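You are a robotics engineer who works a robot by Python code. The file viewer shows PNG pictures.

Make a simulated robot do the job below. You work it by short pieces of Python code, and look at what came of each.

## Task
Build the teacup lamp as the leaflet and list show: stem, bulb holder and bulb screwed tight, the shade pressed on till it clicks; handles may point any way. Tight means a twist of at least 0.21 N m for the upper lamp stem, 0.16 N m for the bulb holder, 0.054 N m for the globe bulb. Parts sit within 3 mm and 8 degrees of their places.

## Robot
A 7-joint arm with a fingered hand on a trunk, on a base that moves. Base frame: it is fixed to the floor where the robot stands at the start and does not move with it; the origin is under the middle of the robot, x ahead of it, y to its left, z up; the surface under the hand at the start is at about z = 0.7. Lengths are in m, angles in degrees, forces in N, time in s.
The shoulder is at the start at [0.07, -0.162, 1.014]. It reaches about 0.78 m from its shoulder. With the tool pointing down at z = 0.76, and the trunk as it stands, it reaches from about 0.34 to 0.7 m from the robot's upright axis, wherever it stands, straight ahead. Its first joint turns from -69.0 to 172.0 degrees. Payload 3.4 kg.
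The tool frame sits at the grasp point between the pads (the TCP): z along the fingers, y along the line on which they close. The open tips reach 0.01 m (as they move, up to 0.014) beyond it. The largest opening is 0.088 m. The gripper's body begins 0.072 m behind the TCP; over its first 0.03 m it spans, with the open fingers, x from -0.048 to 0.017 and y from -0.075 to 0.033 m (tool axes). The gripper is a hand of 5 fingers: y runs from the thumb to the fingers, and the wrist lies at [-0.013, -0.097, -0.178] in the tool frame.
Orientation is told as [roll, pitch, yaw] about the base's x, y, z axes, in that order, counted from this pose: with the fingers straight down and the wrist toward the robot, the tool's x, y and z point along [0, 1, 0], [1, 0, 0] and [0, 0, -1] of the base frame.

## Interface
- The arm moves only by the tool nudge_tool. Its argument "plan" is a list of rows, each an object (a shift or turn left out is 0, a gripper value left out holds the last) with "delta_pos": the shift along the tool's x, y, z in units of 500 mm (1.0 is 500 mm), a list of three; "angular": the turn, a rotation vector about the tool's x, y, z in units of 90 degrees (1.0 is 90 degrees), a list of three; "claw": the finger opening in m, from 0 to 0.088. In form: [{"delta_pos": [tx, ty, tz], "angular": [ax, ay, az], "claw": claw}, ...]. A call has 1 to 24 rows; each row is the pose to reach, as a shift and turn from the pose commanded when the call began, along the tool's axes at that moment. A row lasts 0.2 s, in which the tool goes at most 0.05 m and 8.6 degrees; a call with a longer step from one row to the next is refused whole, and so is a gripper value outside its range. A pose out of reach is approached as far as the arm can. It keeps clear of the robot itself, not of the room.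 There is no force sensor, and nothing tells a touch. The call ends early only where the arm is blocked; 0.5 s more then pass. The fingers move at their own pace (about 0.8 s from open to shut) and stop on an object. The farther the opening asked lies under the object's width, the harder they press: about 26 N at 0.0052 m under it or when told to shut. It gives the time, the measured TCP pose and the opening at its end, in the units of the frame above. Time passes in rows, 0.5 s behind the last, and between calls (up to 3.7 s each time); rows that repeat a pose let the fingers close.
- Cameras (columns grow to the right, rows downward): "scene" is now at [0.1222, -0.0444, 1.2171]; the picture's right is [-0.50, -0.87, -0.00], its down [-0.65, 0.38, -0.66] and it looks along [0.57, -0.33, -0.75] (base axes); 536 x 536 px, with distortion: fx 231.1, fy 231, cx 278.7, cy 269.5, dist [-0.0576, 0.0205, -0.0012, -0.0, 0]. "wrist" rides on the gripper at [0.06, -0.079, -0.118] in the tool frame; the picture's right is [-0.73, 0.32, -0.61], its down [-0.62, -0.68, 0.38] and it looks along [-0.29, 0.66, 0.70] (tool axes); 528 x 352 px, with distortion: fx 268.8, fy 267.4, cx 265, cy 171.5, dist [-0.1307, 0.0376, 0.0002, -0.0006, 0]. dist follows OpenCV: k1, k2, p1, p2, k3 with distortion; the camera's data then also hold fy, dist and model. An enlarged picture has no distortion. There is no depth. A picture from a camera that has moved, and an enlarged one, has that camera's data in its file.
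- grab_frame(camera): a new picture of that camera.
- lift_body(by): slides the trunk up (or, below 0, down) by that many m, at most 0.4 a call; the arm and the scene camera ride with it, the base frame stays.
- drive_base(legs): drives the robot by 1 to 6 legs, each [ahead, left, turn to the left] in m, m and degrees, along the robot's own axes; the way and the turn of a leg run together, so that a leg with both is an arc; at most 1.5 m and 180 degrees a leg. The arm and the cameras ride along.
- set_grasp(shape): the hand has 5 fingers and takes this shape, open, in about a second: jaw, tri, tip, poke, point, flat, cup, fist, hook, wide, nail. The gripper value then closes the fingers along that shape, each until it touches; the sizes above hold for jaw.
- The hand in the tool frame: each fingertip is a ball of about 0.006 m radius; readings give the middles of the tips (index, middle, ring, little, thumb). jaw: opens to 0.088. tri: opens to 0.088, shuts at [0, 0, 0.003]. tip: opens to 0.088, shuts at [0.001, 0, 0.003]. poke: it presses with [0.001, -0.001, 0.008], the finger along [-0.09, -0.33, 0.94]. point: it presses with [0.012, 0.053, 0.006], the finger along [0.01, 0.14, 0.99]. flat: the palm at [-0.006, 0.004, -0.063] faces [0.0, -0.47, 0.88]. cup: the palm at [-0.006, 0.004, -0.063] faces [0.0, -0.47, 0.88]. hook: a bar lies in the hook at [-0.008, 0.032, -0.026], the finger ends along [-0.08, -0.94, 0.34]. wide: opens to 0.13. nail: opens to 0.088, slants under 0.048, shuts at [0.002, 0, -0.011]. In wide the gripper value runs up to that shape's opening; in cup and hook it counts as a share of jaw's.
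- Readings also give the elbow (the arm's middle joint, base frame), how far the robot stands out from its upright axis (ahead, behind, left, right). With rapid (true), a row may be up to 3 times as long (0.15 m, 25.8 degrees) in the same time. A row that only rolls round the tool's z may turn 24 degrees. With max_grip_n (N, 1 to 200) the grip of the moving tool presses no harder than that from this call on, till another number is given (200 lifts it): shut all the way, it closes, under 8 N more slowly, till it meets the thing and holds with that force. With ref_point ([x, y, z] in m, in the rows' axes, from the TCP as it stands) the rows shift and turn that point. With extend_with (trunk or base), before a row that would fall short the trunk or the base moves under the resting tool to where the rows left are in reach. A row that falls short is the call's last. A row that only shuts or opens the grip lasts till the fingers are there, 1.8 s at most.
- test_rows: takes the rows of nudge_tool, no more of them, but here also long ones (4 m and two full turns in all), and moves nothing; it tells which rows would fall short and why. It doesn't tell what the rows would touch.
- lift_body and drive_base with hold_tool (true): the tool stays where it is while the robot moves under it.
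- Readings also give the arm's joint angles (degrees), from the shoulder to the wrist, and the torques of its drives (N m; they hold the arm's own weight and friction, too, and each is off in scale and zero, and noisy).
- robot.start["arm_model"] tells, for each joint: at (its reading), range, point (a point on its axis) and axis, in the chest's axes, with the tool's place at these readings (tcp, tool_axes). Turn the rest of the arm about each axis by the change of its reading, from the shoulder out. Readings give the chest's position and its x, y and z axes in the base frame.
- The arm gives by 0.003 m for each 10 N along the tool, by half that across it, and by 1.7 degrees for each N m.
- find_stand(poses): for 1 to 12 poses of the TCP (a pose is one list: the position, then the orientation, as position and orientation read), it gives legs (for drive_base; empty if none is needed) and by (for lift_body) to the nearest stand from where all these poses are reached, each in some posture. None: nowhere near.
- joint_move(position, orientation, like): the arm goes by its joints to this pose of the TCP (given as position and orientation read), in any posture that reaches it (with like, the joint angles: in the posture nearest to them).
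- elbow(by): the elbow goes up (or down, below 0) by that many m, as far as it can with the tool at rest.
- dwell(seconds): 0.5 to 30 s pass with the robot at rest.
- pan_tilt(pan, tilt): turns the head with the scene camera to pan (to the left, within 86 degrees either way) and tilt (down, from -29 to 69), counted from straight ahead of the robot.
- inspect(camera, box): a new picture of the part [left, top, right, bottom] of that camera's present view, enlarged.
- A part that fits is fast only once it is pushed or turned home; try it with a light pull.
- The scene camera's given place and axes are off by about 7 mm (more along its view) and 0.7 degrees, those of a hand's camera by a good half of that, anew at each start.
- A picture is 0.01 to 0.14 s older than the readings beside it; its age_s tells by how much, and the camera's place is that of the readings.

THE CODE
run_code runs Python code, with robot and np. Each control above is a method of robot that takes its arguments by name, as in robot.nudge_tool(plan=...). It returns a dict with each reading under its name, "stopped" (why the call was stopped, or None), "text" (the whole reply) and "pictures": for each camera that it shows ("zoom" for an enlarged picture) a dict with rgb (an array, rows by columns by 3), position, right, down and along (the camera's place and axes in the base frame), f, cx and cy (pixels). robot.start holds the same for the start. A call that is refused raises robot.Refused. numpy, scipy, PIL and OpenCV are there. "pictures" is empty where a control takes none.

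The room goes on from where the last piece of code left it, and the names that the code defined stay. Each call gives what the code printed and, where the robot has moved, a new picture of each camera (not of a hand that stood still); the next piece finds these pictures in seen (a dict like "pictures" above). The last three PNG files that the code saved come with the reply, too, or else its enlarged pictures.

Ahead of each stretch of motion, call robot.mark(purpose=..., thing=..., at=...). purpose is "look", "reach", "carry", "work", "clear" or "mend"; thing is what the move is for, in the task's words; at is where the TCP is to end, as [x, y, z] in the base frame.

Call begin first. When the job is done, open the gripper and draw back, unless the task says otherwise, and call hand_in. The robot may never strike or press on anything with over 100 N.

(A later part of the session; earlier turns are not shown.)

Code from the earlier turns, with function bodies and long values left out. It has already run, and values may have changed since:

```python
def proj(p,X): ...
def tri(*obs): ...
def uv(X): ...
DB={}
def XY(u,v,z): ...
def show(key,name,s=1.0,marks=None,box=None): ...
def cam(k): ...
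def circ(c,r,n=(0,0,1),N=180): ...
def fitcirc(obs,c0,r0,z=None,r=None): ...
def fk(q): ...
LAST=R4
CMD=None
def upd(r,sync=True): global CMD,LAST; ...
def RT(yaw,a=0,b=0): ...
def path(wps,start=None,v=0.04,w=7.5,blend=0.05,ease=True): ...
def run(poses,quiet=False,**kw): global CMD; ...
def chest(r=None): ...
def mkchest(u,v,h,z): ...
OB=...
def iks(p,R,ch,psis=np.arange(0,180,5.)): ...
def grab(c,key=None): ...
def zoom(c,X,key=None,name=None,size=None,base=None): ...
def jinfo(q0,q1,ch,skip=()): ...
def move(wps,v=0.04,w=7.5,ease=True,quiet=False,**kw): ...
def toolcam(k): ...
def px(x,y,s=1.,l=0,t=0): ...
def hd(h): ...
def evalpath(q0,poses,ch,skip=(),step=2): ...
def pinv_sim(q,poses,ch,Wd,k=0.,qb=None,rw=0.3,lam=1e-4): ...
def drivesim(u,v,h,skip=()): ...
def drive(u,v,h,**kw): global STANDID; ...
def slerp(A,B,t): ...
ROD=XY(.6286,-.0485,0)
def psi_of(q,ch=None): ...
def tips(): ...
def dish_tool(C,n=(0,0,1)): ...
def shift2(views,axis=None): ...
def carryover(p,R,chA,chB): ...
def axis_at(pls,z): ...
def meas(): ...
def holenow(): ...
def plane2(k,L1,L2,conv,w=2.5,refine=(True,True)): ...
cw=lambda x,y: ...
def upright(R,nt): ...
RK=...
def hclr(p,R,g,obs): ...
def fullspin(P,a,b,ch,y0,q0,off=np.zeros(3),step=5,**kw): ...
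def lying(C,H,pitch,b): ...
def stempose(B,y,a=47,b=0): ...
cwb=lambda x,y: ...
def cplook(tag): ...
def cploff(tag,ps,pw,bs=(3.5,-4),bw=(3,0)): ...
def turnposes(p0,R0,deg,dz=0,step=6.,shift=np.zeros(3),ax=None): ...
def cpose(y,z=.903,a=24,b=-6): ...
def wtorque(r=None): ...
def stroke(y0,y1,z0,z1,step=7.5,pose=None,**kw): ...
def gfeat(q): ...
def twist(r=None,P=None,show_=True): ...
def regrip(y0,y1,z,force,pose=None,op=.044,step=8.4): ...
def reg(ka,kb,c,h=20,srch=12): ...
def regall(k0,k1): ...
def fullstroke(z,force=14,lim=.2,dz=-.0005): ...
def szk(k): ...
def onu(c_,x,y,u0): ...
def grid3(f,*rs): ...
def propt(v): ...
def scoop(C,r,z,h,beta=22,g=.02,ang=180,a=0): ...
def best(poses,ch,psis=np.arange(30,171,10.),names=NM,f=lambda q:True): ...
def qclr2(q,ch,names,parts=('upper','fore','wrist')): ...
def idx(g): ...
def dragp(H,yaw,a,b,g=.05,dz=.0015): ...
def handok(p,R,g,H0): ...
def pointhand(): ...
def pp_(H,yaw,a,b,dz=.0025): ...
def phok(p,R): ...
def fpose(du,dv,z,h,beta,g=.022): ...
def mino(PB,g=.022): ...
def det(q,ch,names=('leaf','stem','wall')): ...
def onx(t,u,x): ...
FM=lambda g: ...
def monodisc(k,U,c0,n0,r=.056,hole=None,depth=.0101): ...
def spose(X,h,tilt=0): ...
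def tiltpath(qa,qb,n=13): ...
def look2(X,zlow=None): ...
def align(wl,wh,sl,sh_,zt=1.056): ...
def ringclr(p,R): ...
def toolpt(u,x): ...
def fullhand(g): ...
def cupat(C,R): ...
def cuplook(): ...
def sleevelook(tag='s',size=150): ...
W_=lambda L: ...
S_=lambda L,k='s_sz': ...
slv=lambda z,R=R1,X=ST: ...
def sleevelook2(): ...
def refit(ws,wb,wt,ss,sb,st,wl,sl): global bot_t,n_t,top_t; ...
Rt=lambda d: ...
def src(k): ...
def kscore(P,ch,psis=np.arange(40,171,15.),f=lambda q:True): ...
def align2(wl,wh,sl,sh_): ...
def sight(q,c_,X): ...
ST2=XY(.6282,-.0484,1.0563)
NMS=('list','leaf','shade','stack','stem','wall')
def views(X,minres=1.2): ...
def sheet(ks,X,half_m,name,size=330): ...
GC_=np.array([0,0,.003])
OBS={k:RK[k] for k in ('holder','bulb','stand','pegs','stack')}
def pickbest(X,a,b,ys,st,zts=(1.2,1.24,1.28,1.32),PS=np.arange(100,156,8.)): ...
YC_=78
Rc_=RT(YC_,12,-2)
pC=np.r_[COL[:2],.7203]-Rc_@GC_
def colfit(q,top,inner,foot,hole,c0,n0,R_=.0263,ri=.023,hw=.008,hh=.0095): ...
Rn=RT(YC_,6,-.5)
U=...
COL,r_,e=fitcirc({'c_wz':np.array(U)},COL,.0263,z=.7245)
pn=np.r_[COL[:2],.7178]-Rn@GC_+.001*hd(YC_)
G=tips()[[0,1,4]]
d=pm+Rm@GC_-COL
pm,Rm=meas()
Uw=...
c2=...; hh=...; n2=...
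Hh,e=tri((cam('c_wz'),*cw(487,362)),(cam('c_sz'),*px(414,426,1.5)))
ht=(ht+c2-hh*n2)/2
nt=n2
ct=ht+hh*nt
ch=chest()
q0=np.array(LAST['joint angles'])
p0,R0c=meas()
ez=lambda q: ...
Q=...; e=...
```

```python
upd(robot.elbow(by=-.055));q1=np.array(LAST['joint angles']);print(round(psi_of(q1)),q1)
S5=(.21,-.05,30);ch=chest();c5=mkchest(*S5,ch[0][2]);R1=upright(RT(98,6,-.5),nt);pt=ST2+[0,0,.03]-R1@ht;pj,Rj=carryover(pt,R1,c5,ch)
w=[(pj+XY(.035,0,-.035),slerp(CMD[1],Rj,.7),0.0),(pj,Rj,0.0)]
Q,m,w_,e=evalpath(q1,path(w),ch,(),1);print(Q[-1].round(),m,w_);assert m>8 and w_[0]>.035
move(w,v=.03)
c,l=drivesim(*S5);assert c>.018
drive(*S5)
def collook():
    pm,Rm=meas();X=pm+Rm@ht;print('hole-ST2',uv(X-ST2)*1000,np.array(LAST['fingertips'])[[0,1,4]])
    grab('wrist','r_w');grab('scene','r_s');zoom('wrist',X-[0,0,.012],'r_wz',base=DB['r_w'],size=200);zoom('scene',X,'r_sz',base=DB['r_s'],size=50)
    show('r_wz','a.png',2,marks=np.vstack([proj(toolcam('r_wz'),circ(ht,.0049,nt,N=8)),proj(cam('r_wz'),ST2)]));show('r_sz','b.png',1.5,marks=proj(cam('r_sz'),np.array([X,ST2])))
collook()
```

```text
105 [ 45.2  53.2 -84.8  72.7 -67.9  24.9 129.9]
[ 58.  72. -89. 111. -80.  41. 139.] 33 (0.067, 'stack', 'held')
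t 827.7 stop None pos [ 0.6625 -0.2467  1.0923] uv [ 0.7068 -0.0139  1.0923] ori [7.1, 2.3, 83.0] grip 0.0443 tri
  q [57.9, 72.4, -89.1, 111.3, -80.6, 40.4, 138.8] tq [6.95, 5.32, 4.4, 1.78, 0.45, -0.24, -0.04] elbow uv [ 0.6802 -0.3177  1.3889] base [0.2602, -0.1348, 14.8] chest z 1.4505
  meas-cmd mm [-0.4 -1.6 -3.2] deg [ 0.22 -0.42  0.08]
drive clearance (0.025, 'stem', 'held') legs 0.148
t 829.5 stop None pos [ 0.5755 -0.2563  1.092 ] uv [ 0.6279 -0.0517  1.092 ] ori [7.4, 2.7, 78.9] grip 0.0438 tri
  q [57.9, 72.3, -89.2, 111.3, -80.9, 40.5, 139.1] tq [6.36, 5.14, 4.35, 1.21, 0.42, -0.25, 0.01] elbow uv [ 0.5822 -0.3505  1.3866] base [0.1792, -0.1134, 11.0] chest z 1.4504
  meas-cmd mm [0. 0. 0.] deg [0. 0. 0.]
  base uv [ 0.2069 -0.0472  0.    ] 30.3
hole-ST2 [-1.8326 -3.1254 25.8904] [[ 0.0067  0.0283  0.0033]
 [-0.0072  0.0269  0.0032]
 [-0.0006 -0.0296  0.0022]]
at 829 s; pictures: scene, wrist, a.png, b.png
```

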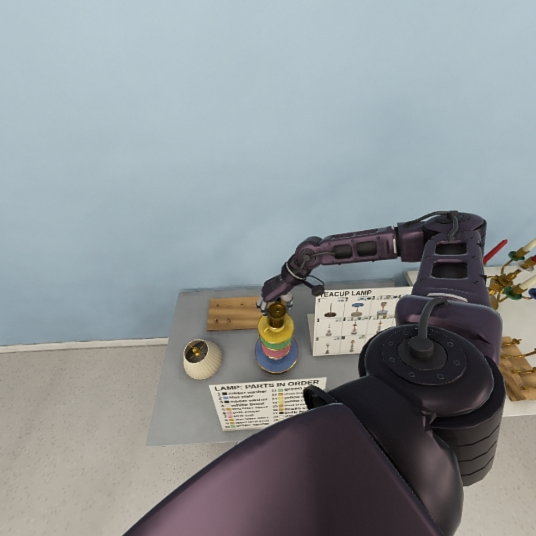

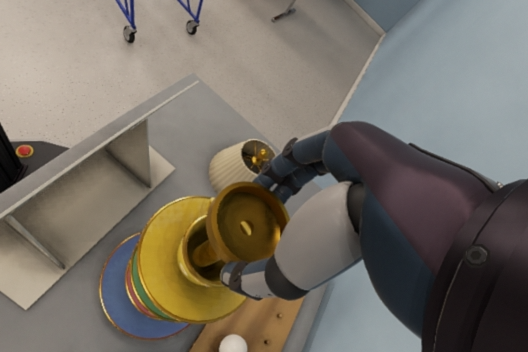

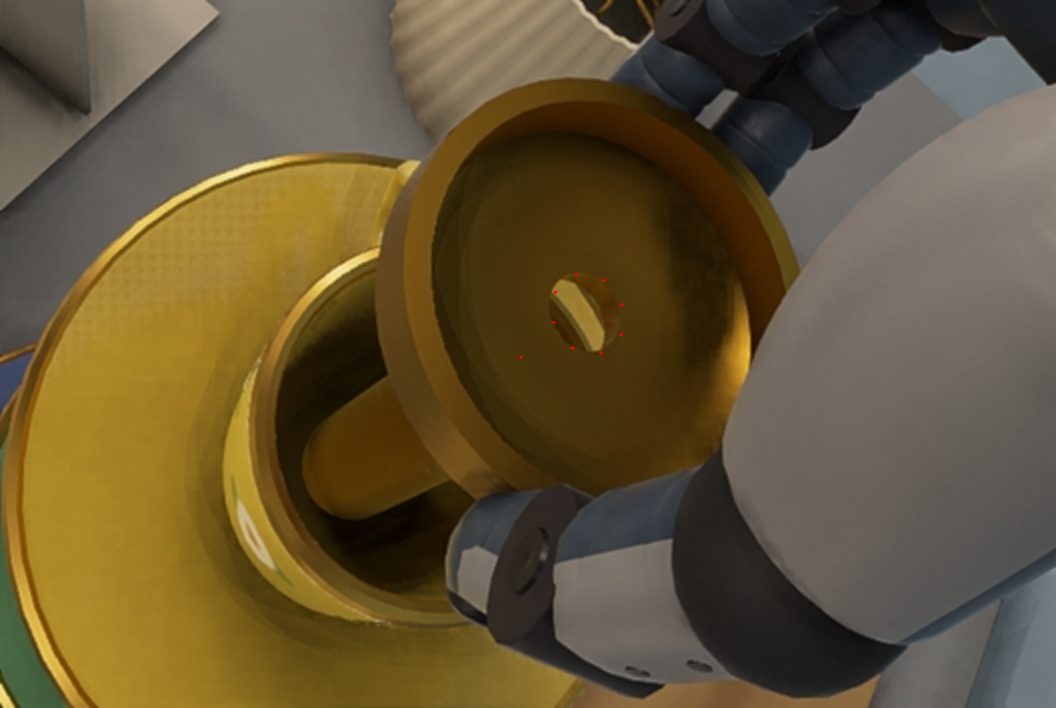

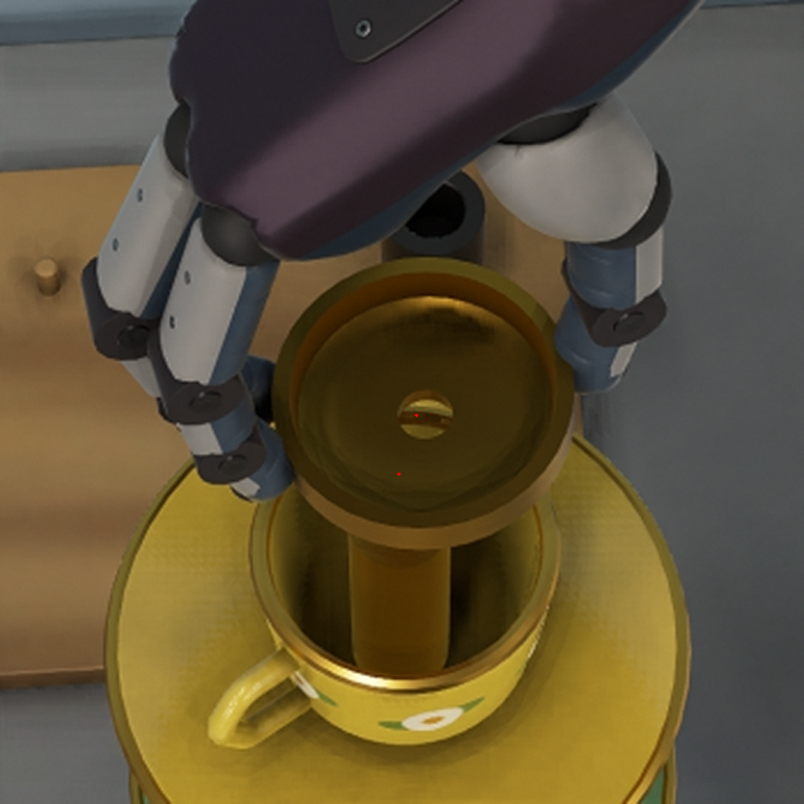

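```python
def colalign(wl,wh,sl,sh_):
    pw=plane2('r_wz',*wl,cw);ps2=plane2('r_sz',*sl,lambda x,y:px(x,y,1.5));A=axis_at([pw,ps2],1.01);print('sleeve axis',uv(A))
    A2=np.r_[A[:2],1.056];return shift2([('r_wz',cw(*wh),0),('r_sz',px(*sh_,1.5),0)],A2),A2
sh,A=colalign(([(383,380),(322,424)],[(443,483),(375,514)]),(586,312),([(350,560),(353,655)],[(451,560),(448,655)]),(426,414))
Hh,e=tri((cam('r_wz'),*cw(586,312)),(cam('r_sz'),*px(426,414,1.5)));print(uv(Hh),e,uv(Hh-A)*1000)
sh=sh+XY(.0004,0,0);pm,Rm=meas();dz=1.0563+.0085-(pm+Rm@ht)[2]
move([(CMD[0]+sh+[0,0,dz*.6],CMD[1],0.0,.007),(CMD[0]+sh+[0,0,dz],CMD[1],0.0,.005)],quiet=True)
collook()
```

```text
sleeve axis [ 0.6294 -0.0484  1.01  ]
   r_wz n [ 0.92 -0.4   0.  ] off -1.71 z 1.0765
   r_sz n [-0.04 -1.    0.  ] off 5.00 z 1.0768
   shift uv mm [3.95 4.82 0.  ]
[ 0.6253 -0.053   1.0853] [0.0005, 0.0005] [-4.0425 -4.5183 29.258 ]
hole-ST2 [1.503  2.1749 8.7904] [[ 0.0067  0.0283  0.0033]
 [-0.0072  0.0269  0.0032]
 [-0.0006 -0.0296  0.0022]]
at 831 s; pictures: scene, wrist, a.png, b.png
```

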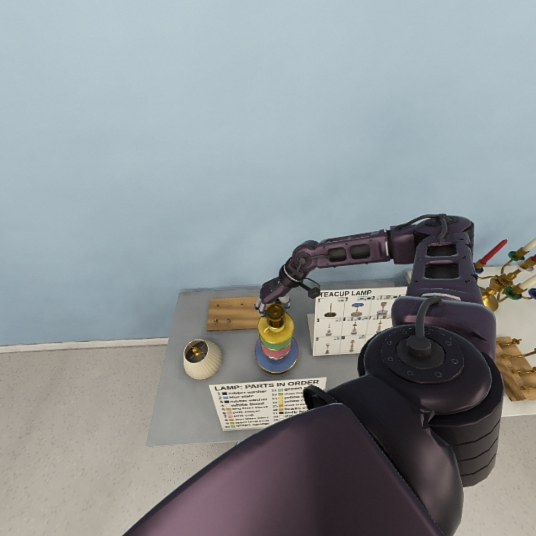

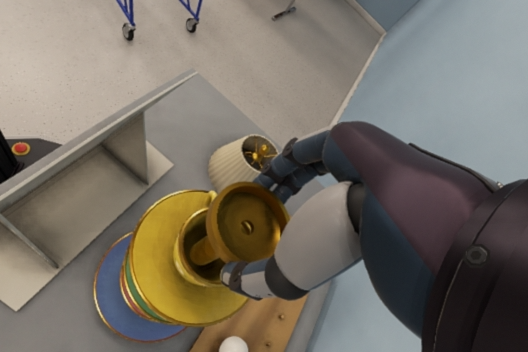

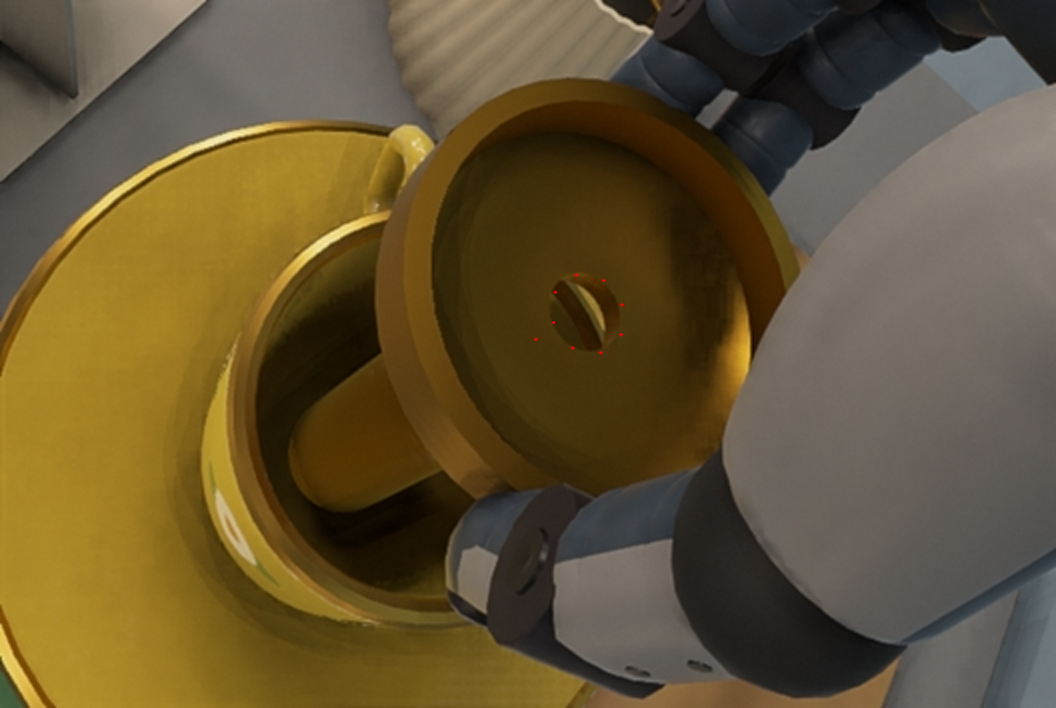

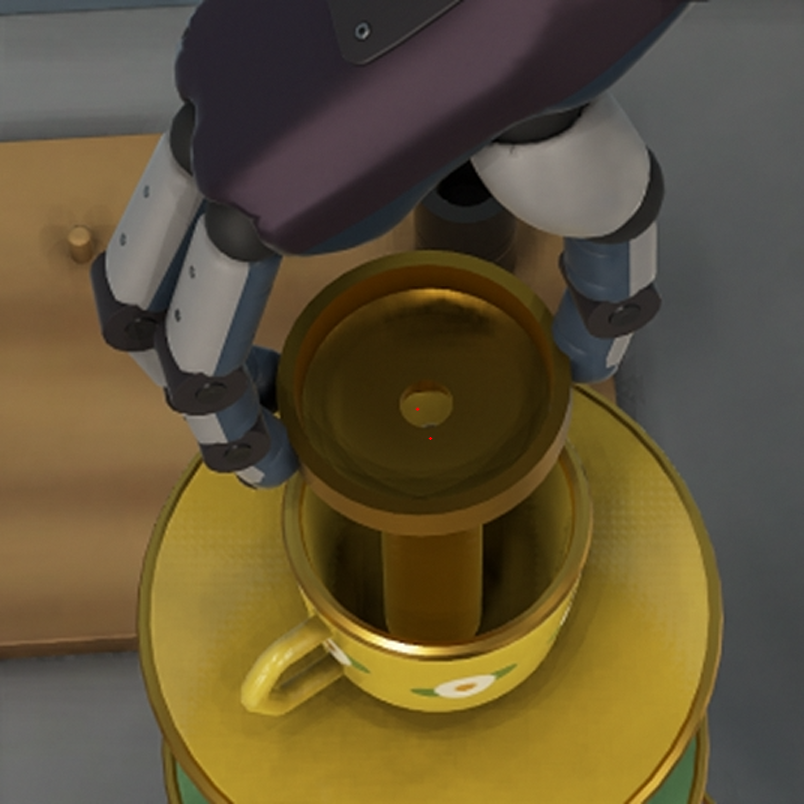

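```python
sh,A=colalign(([(378,357),(312,403)],[(436,473),(368,505)]),(586,312),([(383,545),(386,625)],[(482,545),(480,620)]),(426,404))
Hh,e=tri((cam('r_wz'),*cw(586,312)),(cam('r_sz'),*px(426,404,1.5)));print(uv(Hh),e,uv(Hh-A)*1000,uv(meas()[0]-CMD[0])*1000)
zoom('scene',Hh,'r_sz2',size=20);show('r_sz2','a.png',1.2)
```

```text
sleeve axis [ 0.6276 -0.0485  1.01  ]
   r_wz n [ 0.93 -0.37  0.  ] off 0.91 z 1.0705
   r_sz n [-0.04 -1.    0.  ] off -0.76 z 1.0707
   shift uv mm [-1.25 -0.71  0.  ]
[ 0.6289 -0.0478  1.0685] [0.0001, 0.0001] [ 1.2361  0.7398 12.4925] [-1.0109  0.4754  0.2904]
at 831 s; pictures: a.png
```

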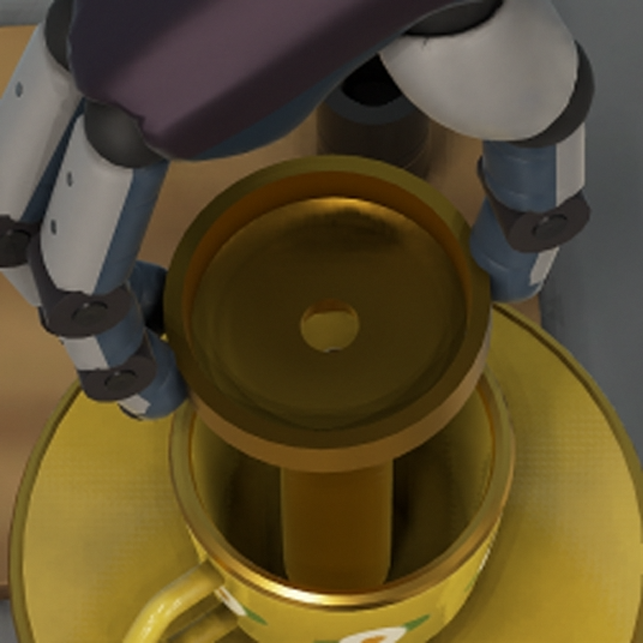

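```python
move([(CMD[0]+XY(-.0008,-.0007,-.0055),CMD[1],0.0,.003)],quiet=True)
collook();zoom('scene',meas()[0]+meas()[1]@ht,'r_sz2',size=20);u=proj(cam('r_sz2'),ST2);show('r_sz2','c.png',5,box=(int(u[0])-60,int(u[1])-80,int(u[0])+60,int(u[1])+40))
```

```text
hole-ST2 [0.1345 1.6015 3.6886] [[ 0.0069  0.0275  0.004 ]
 [-0.0072  0.0269  0.0032]
 [-0.0006 -0.0296  0.0022]]
at 832 s; pictures: scene, wrist, a.png, b.png, c.png
```

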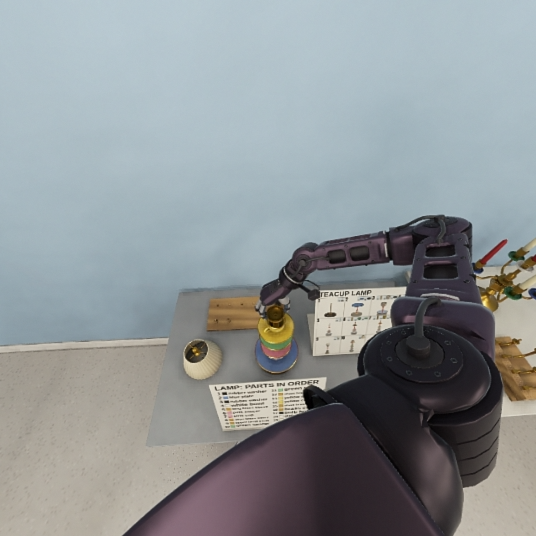

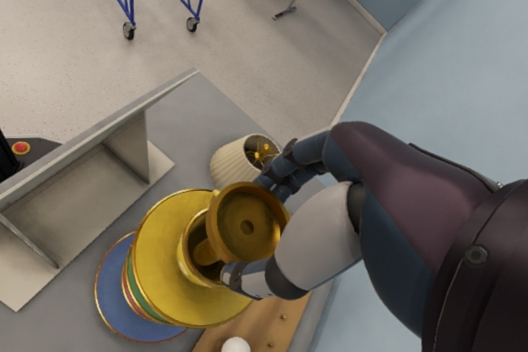

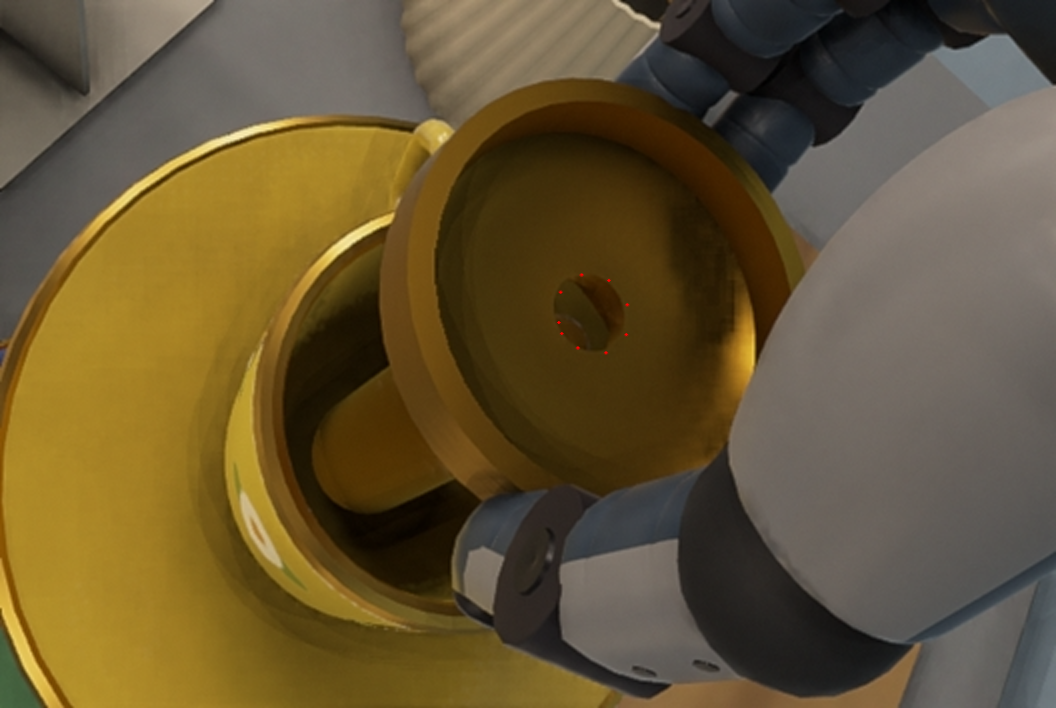

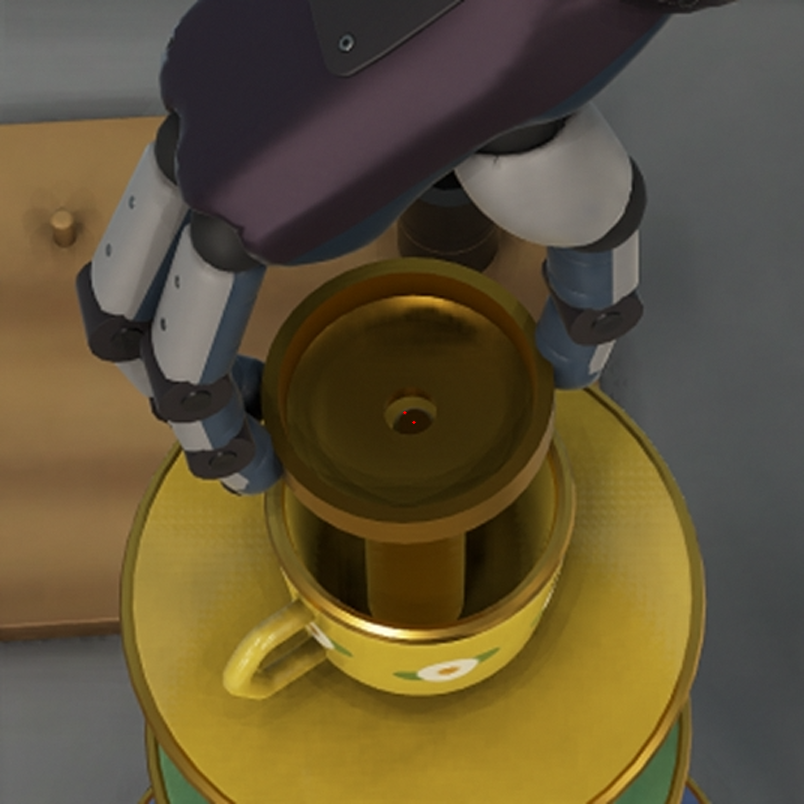

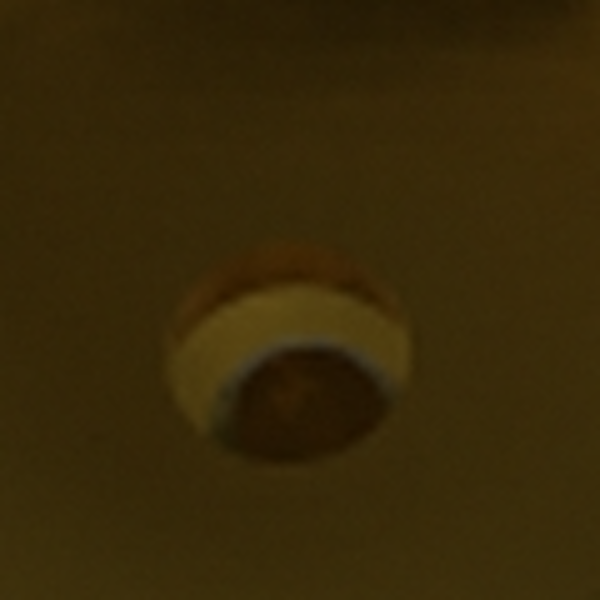

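```python
move([(CMD[0]+XY(0,-.0008,-.002),CMD[1],0.0,.002),(CMD[0]+XY(0,-.0008,-.013),CMD[1],0.0,.003)],quiet=True)
collook()
```

```text
hole-ST2 [ 0.2667  1.2239 -9.9114] [[ 0.0076  0.028   0.0034]
 [-0.0072  0.0269  0.0032]
 [-0.0008 -0.0307  0.0028]]
at 834 s; pictures: scene, wrist, a.png, b.png
```

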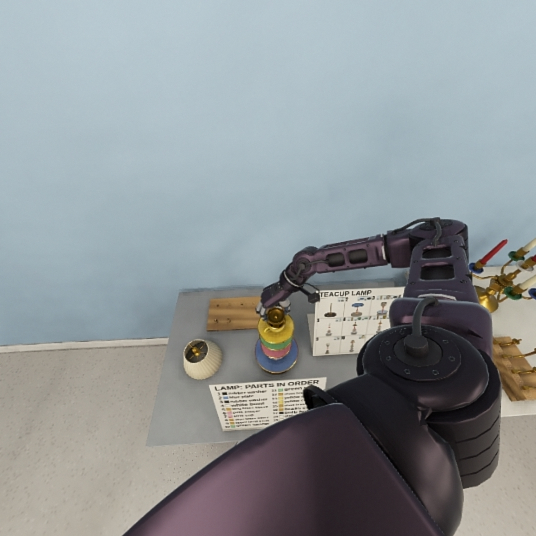

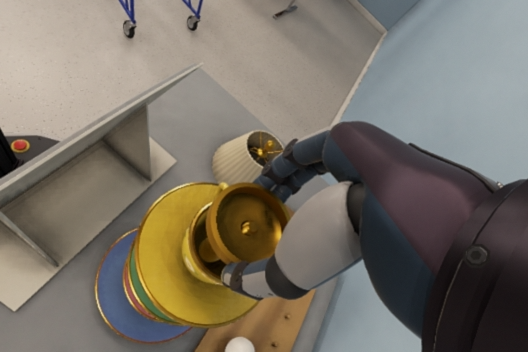

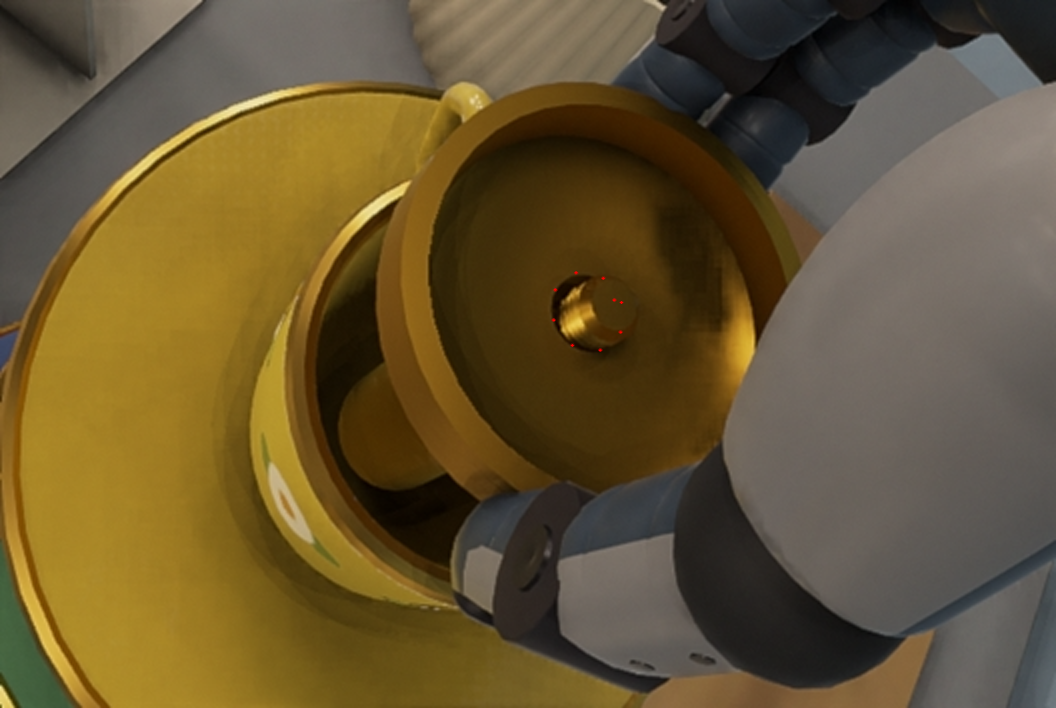

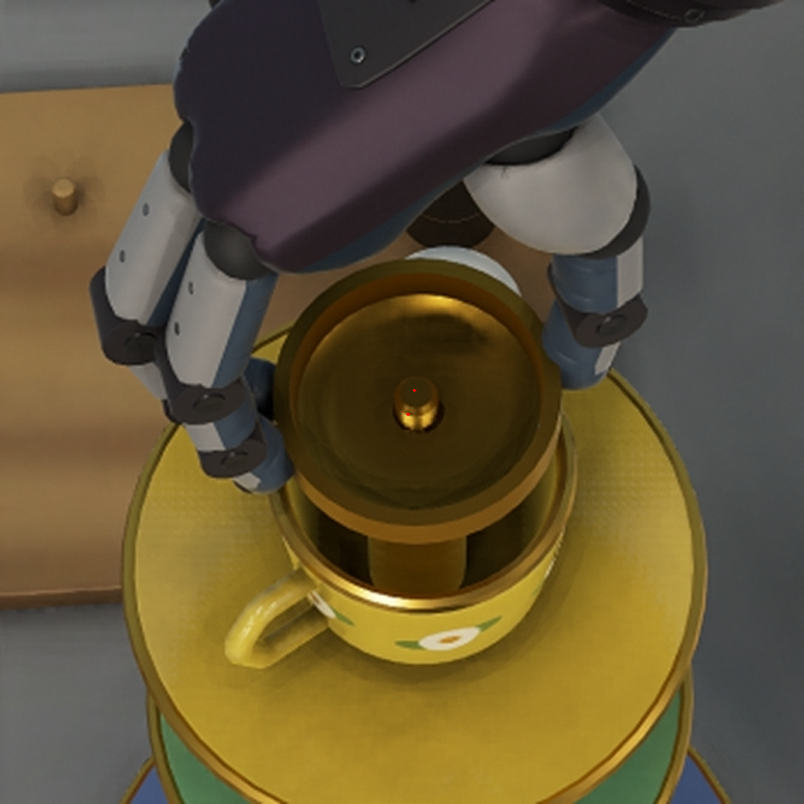

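```python
R=CMD[1];pb=CMD[0]+XY(0,-.0003,-.0075)
move([(pb,R,0.0,.004)],quiet=True);HELD=None
wr=[(pb+[0,0,.025],R,.066,.015),(pb+XY(.045,0,.05),R,.05,.03)]
robot.mark(purpose='clear',thing='brass collar',at=[float(x) for x in wr[-1][0]])
run([(pb,R,.066)],max_grip_n=200,quiet=True)
move(wr)
X=ROD+[0,0,1.05];grab('wrist','r_w');grab('scene','r_s');zoom('wrist',X,'r_wz',base=DB['r_w'],size=160);zoom('scene',X,'r_sz',base=DB['r_s'],size=50)
show('r_wz','a.png',2,marks=proj(cam('r_wz'),circ(X,.0263,N=24)));show('r_sz','b.png',1.5,marks=proj(cam('r_sz'),circ(X,.0263,N=12)))
```

```text
t 837.9 stop None pos [ 0.6216 -0.2684  1.1002] uv [ 0.6754 -0.0479  1.1002] ori [7.4, 2.6, 79.0] grip 0.0485 tri
  q [59.3, 68.4, -85.2, 100.0, -72.8, 47.1, 130.4] tq [7.91, 4.37, 4.13, 1.06, 0.25, -0.26, 0.03] elbow uv [ 0.5939 -0.3333  1.3817] base [0.1793, -0.1134, 11.0] chest z 1.4505
  meas-cmd mm [-0.7  1.1  1.6] deg [ 0.1  -0.02  0.1 ]
at 838 s; pictures: scene, wrist, a.png, b.png
```

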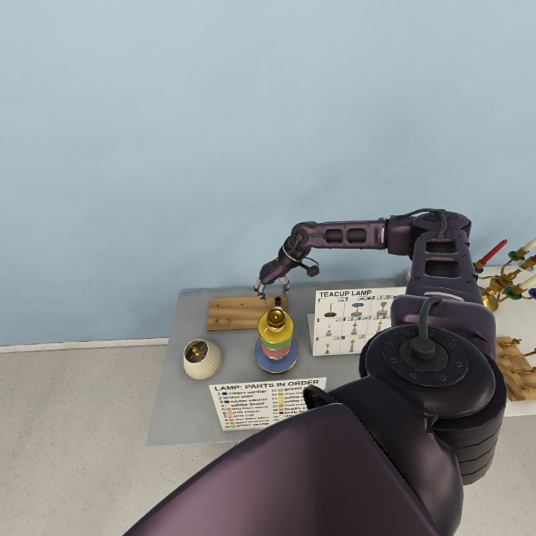

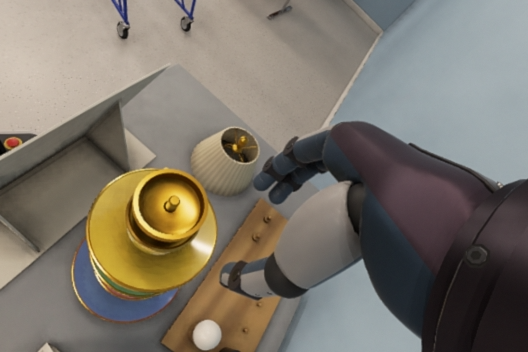

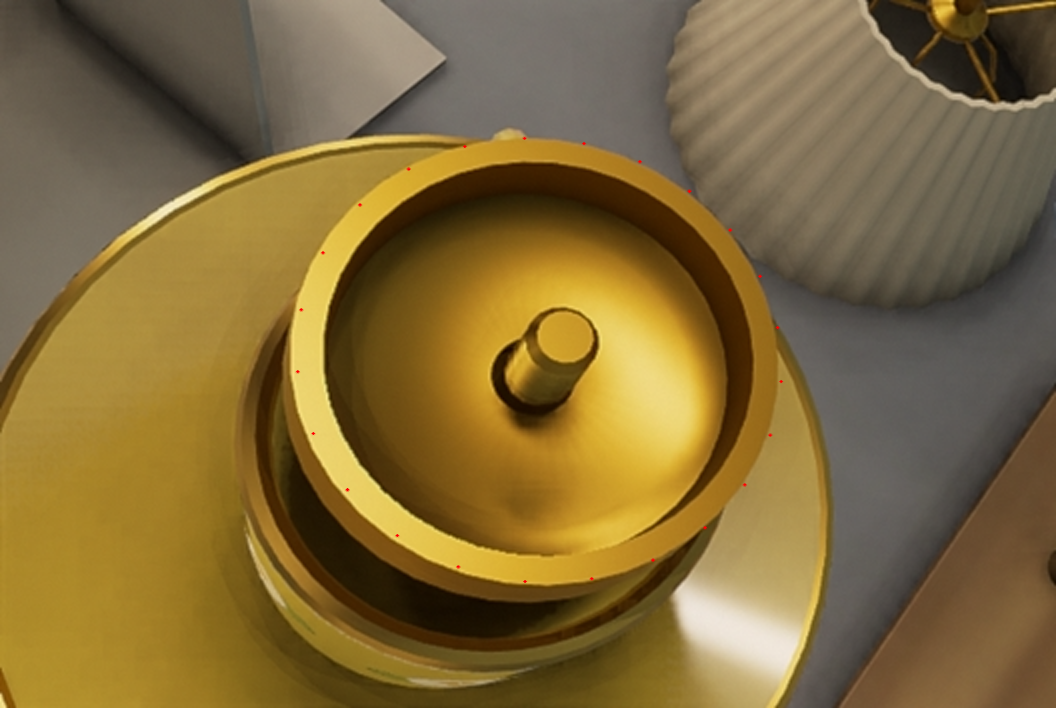

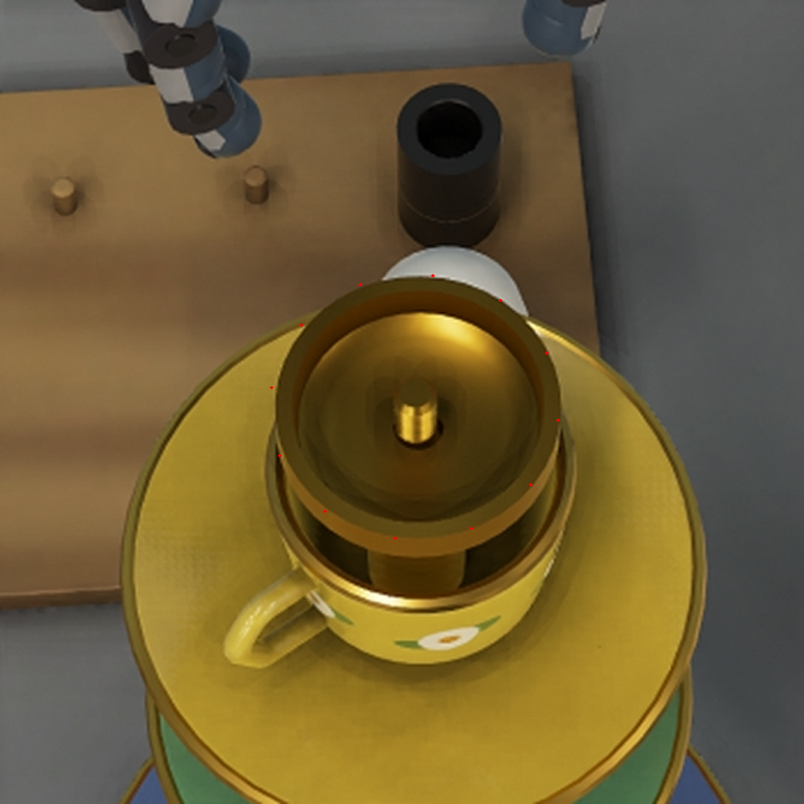

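```python
print('hole',uv(tri((cam('r_wz'),*cw(532,375)),(cam('r_sz'),*px(418,426,1.5)))[0]),'top',uv(tri((cam('r_wz'),*cw(564,336)),(cam('r_sz'),*px(416,395,1.5)))[0]))
OB['collar']=np.vstack([circ(ROD+[0,0,1.05],.027,N=24),circ(ROD+[0,0,1.042],.027,N=24)]);OB['stack']=np.vstack([OB['stack'],OB['collar']]);RK['stack']=OB['stack']
V=views(XY(.859,-.07,.735),.9);print([(a,float(b),k) for a,b,k in V][:40])
sheet([v[2] for v in V[:12]],XY(.859,-.07,.735),.04,'a.png',size=300)
V=views(XY(.7925,-.065,.745),.9);print([(a,float(b),k) for a,b,k in V][:40])
sheet([v[2] for v in V[:12]],XY(.7925,-.065,.748),.045,'b.png',size=300)
```

```text
hole [ 0.6283 -0.0492  1.0414] top [ 0.6285 -0.0487  1.0538]
[(14, 1.0, 'W22'), (17, 0.9, 'W21'), (23, 1.0, 'W30'), (28, 1.2, 'w31r'), (31, 1.1, 'c0_w'), (33, 1.6, 'g12_w'), (34, 1.6, 'g11_w'), (38, 1.5, 'g13_w'), (39, 1.5, 'g14_w'), (41, 1.6, 'g15_w'), (42, 1.7, 'w25'), (42, 1.8, 'g17_w'), (42, 1.8, 'g18_w'), (42, 1.8, 'g19_w'), (43, 1.6, 'g5_w'), (43, 1.7, 'g16_w'), (44, 1.7, 'g6_w'), (46, 1.5, 'g20_w'), (46, 1.6, 's18'), (46, 1.6, 's5_rackR'), (46, 1.6, 's5_rod'), (46, 3.8, 'k12_wz'), (47, 1.3, 's4_rod'), (47, 1.5, 's3_rackR'), (47, 1.5, 's3_rod'), (48, 1.2, 's39'), (48, 1.4, 's31r'), (50, 1.5, 's25'), (50, 1.5, 's26'), (52, 0.9, 'r15_w'), (53, 1.5, 'rk_s'), (53, 1.9, 'w8_rack'), (55, 1.3, 'g10_w'), (55, 1.4, 'g8_sz'), (55, 2.0, 'w4_rackR'), (58, 1.3, 'g7_w'), (58, 1.7, 'st3_w'), (58, 1.7, 'st4_w'), (58, 3.1, 'st4_wz'), (59, 1.4, 'dr_z')]
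[(15, 1.2, 'W22'), (18, 1.2, 'W21'), (19, 0.9, 'pc4_w'), (20, 0.9, 'pc3_w'), (26, 1.1, 'W30'), (30, 1.3, 'w31r'), (34, 1.1, 'c0_w'), (35, 2.0, 'g12_w'), (40, 1.8, 'g13_w'), (40, 1.8, 'g14_w'), (45, 2.0, 'g20_w'), (46, 4.3, 'w26'), (48, 1.9, 'w25'), (49, 1.3, 's4_rod'), (49, 1.5, 's3_rackR'), (49, 1.6, 's3_rod'), (49, 1.7, 's18'), (49, 1.7, 's5_rackR'), (49, 1.7, 's5_rod'), (51, 1.3, 's39'), (51, 1.4, 's31r'), (52, 4.3, 'k12_wz'), (53, 1.5, 's25'), (53, 1.5, 's26'), (53, 1.5, 's29'), (53, 1.5, 's30'), (53, 1.6, 'g10_w'), (53, 1.6, 's20'), (56, 1.6, 'rk_s'), (58, 1.4, 'g8_sz'), (59, 1.0, 'r15_w'), (59, 2.1, 'w4_rackR'), (59, 2.2, 'w8_rack'), (62, 1.5, 'dr_z'), (62, 1.6, 'pc1_sz'), (62, 1.7, 'pc10_sz'), (62, 1.7, 'pc6_sz'), (62, 1.7, 'pc7_sz'), (62, 1.7, 'pc8_sz'), (62, 1.7, 'pc9_sz')]
at 838 s; pictures: a.png, b.png
```

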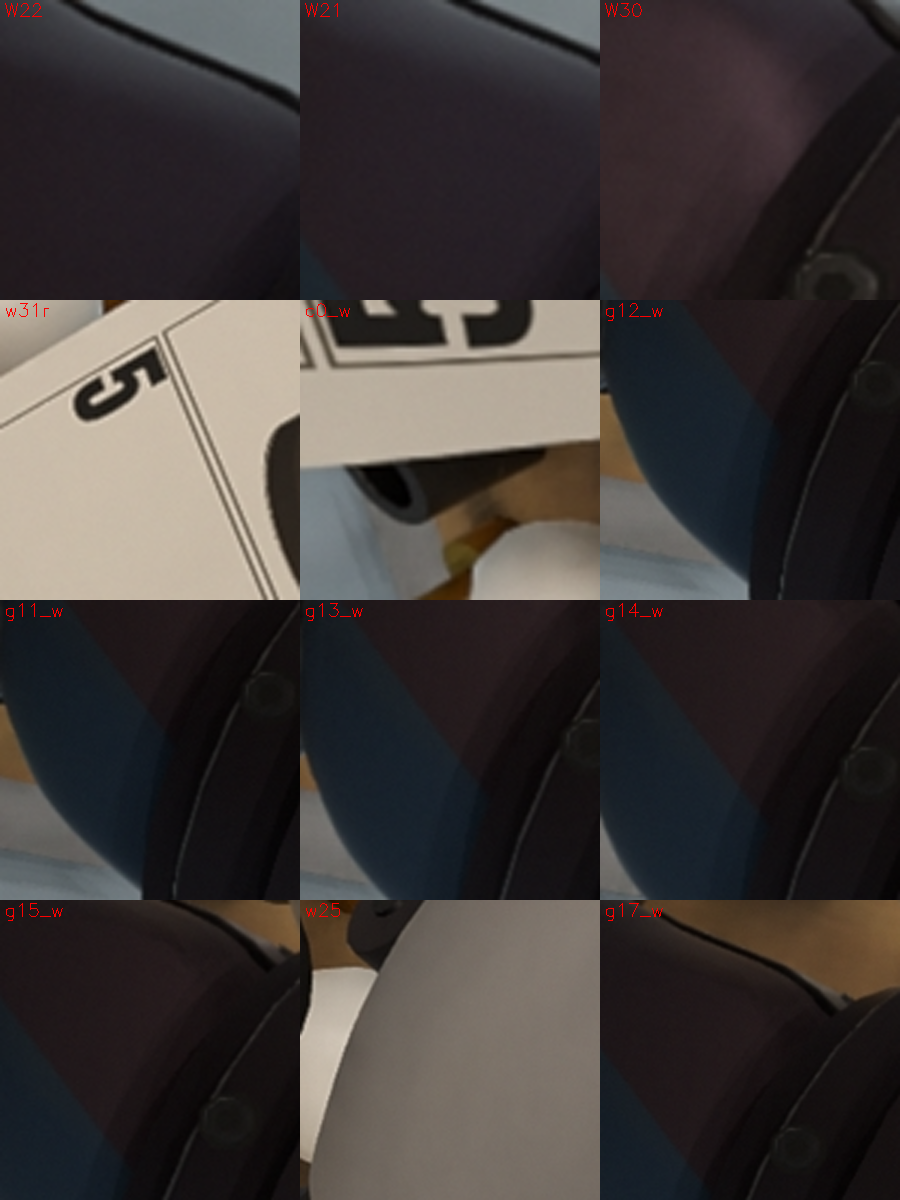

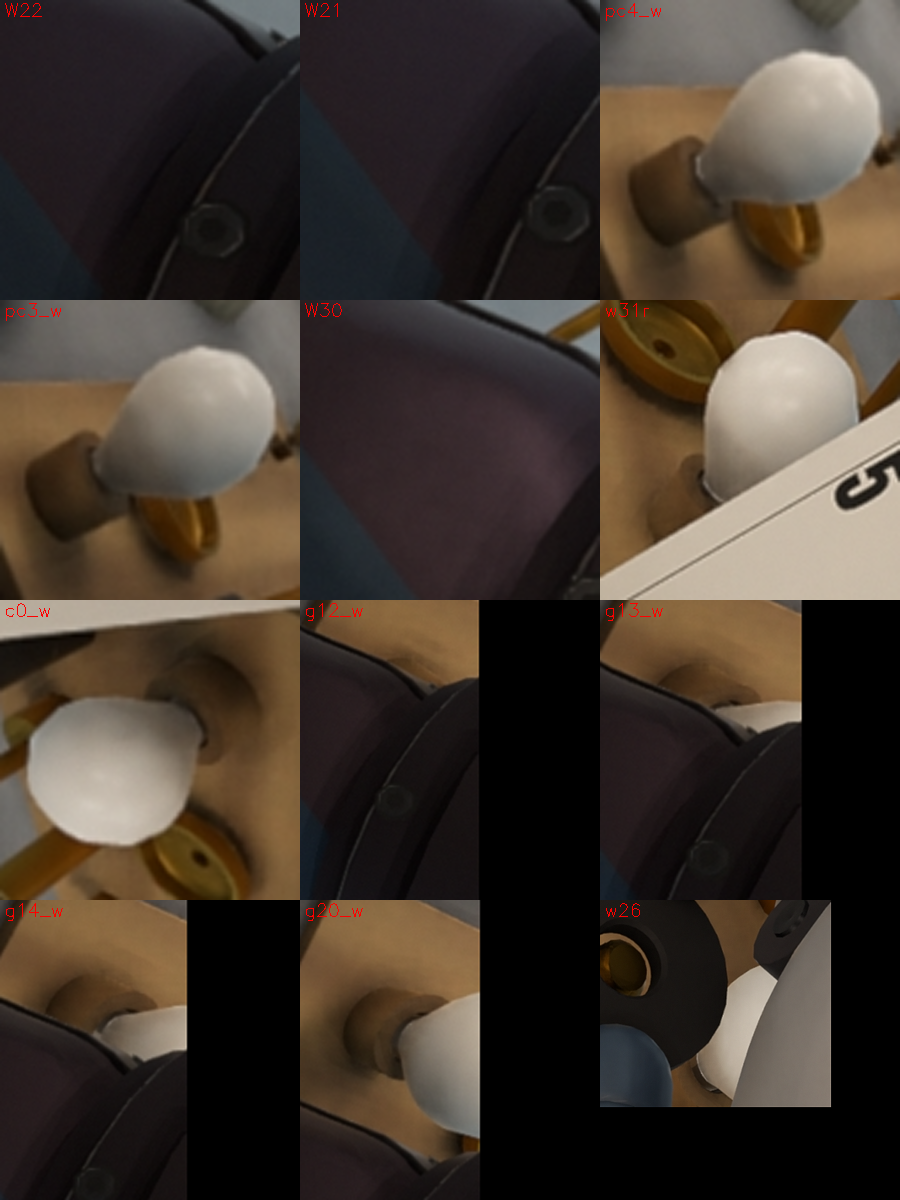

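```python
ch=chest();q0=np.array(LAST['joint angles']);HOL=XY(.859,-.070,.757);GH=np.array([0,0,.003])
OBS={k:RK[k] for k in ('bulb','stand','pegs','stack')};OBS['leaf']=OB['leaf']
S4=(.288,-.04,34);cH=mkchest(*S4,1.45);S5=(.20,-.05,30);c5=mkchest(*S5,1.45)
for y,b in ((-20,-8),(-30,-8),(-10,-8),(-20,-12),(-35,-12)):
    R=RT(y,2,b);p=HOL-[0,0,.015]-R@GH;h=hclr(p,R,.046,OBS)
    print(y,b,{k:round(v,3) for k,v in h.items() if v<.045},str(pickbest(p,2,b,(y,),S4,zts=(1.2,1.23,1.26,1.29),PS=np.arange(116,150,4.))).replace('np.float64','').replace('.0,',','))
```

```text
-20 -8 {'bulb': 0.011, 'stand': 0.021, 'floor': 0.022} ((0.047), (0.047), -20, 1.23, 136, [76, 48, -137, 83, 39, -44, 134.0])
-30 -8 {'bulb': 0.013, 'stand': 0.023, 'floor': 0.022} ((0.046), (0.046), -30, 1.2, 132, [80, 49, -136, 88, 46, -52, 137.0])
-10 -8 {'bulb': 0.009, 'stand': 0.019, 'floor': 0.022} ((0.049), (0.049), -10, 1.26, 140, [71, 45, -137, 77, 32, -36, 132.0])
-20 -12 {'bulb': 0.012, 'stand': 0.022, 'floor': 0.02} ((0.055), (0.055), -20, 1.26, 136, [69, 45, -132, 74, 45, -38, 127.0])
-35 -12 {'bulb': 0.016, 'stand': 0.026, 'floor': 0.02} ((0.056), (0.056), -35, 1.2, 132, [81, 49, -135, 86, 54, -50, 135.0])
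at 838 s; pictures: none, as the robot has not moved
```

```python
YH=-30;BH=-11;Rh=RT(YH,2,BH);pH=HOL-[0,0,.015]-Rh@GH;ZH=1.225;c_=mkchest(*S4,ZH);up=np.array([0,0,1.45-ZH])
qg=[q for psi,q,m in iks(pH,Rh,c_,(133,)) if q[1]<85 and q[5]<0][0]
qp=pinv_sim(qg,path([(pH+[0,0,.06],Rh)],start=(pH,Rh),v=.015),c_,None)[-1];print(qg.round(),round(qclr2(qg,c_,NMS),3),qp.round(),round(psi_of(qp)),jinfo(q0,qp,cH))
p0=pH+[0,0,.06]+up;ez=lambda q:(cH[1]@fk(q)[2][3]+cH[0])[2]
for y1 in (80,100):
    R1=RT(y1,2,BH);pt=ROD+[0,0,1.056+.02+.032]-R1@GH;pj,Rj=carryover(pt,R1,c5,cH)
    for psi_ in (None,120,110,100):
        qs=qp if psi_ is None else min([q for _,q,m in iks(p0,Rh,cH,(psi_,))],key=lambda q:np.abs(q-qp).sum())
        Q,m,w_,e=evalpath(qs,path([(p0*.3+pj*.7+XY(.02,0,.02),slerp(Rh,Rj,.4)),(pj,Rj)],start=(p0,Rh)),cH,(),2);Q2=pinv_sim(Q[-1],path([(pt-[0,0,.03],R1)],start=(pt,R1),v=.015),c5,None)
        ya,yb,Qs=fullspin(ROD+[0,0,1.076],2,BH,c5,y1,Q2[-1],GH)
        print(y1,psi_,round(ez(qs)-ez(qp),3),Q[-1].round(),m,w_[:2],'q6',np.abs(Q[:,5]).min().round(),'step',np.abs(np.diff(Q,axis=0)).max().round(),Q2[-1].round(),round(psi_of(Q2[-1])),'spin',ya,yb,sight(Q2[-1],c5,ST2))
```

```text
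[  76.   48. -134.   82.   49.  -47.  133.] 0.053 [  86.   54. -134.   93.   51.  -54.  130.] 128 (np.float64(0.128), np.float64(1.03), np.float64(0.382), (0.073, 'wall', 'tips'))
80 None 0.0 [ 118.   49. -167.  121.   43.  -10.   48.] -20 (0.079, 'collar') q6 10.0 step 6.0 [ 109.   51. -161.  117.   39.  -12.   48.] 128 spin 80 80 (np.float64(0.025), 'cam')
80 120 -0.017 [ 109.   62. -150.  121.   67.  -23.   17.] -3 (0.079, 'collar') q6 23.0 step 9.0 [ 101.   60. -147.  117.   60.  -21.   21.] 128 spin 80 80 (np.float64(0.025), 'cam')
80 110 -0.042 [  87.   71. -120.  121.   70.  -37.    6.] 17 (0.079, 'collar') q6 37.0 step 10.0 [  83.   68. -121.  117.   66.  -33.    8.] 112 spin 205 10 (np.float64(0.025), 'cam')
80 100 -0.069 [ 68.  73. -97. 121.  70. -44.   3.] 12 (0.079, 'collar') q6 44.0 step 9.0 [ 65.  70. -99. 117.  67. -40.   3.] 105 spin 175 15 (np.float64(0.025), 'cam')
100 None 0.0 [ 119.   37. -176.  116.   40.    7.   41.] -29 (0.083, 'collar') q6 2.0 step 7.0 [ 112.   39. -172.  112.   39.    5.   39.] 118 spin 100 100 (np.float64(0.048), 'wrist')
100 120 -0.017 [ 110.   58. -150.  116.   99.  -23.  -30.] -6 (0.083, 'collar') q6 20.0 step 15.0 [ 104.   56. -150.  112.   98.  -18.  -30.] 128 spin 100 100 (np.float64(0.048), 'wrist')
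100 110 -0.042 [  88.   68. -120.  116.   90.  -39.  -28.] 17 (0.083, 'collar') q6 36.0 step 11.0 [  84.   66. -121.  112.   88.  -34.  -28.] 112 spin 200 10 (np.float64(0.048), 'wrist')
100 100 -0.069 [ 70.  71. -97. 116.  86. -47. -28.] 12 (0.083, 'collar') q6 43.0 step 10.0 [ 67.  68. -99. 112.  84. -43. -29.] 105 spin 170 15 (np.float64(0.048), 'wrist')
at 838 s; pictures: none, as the robot has not moved
```

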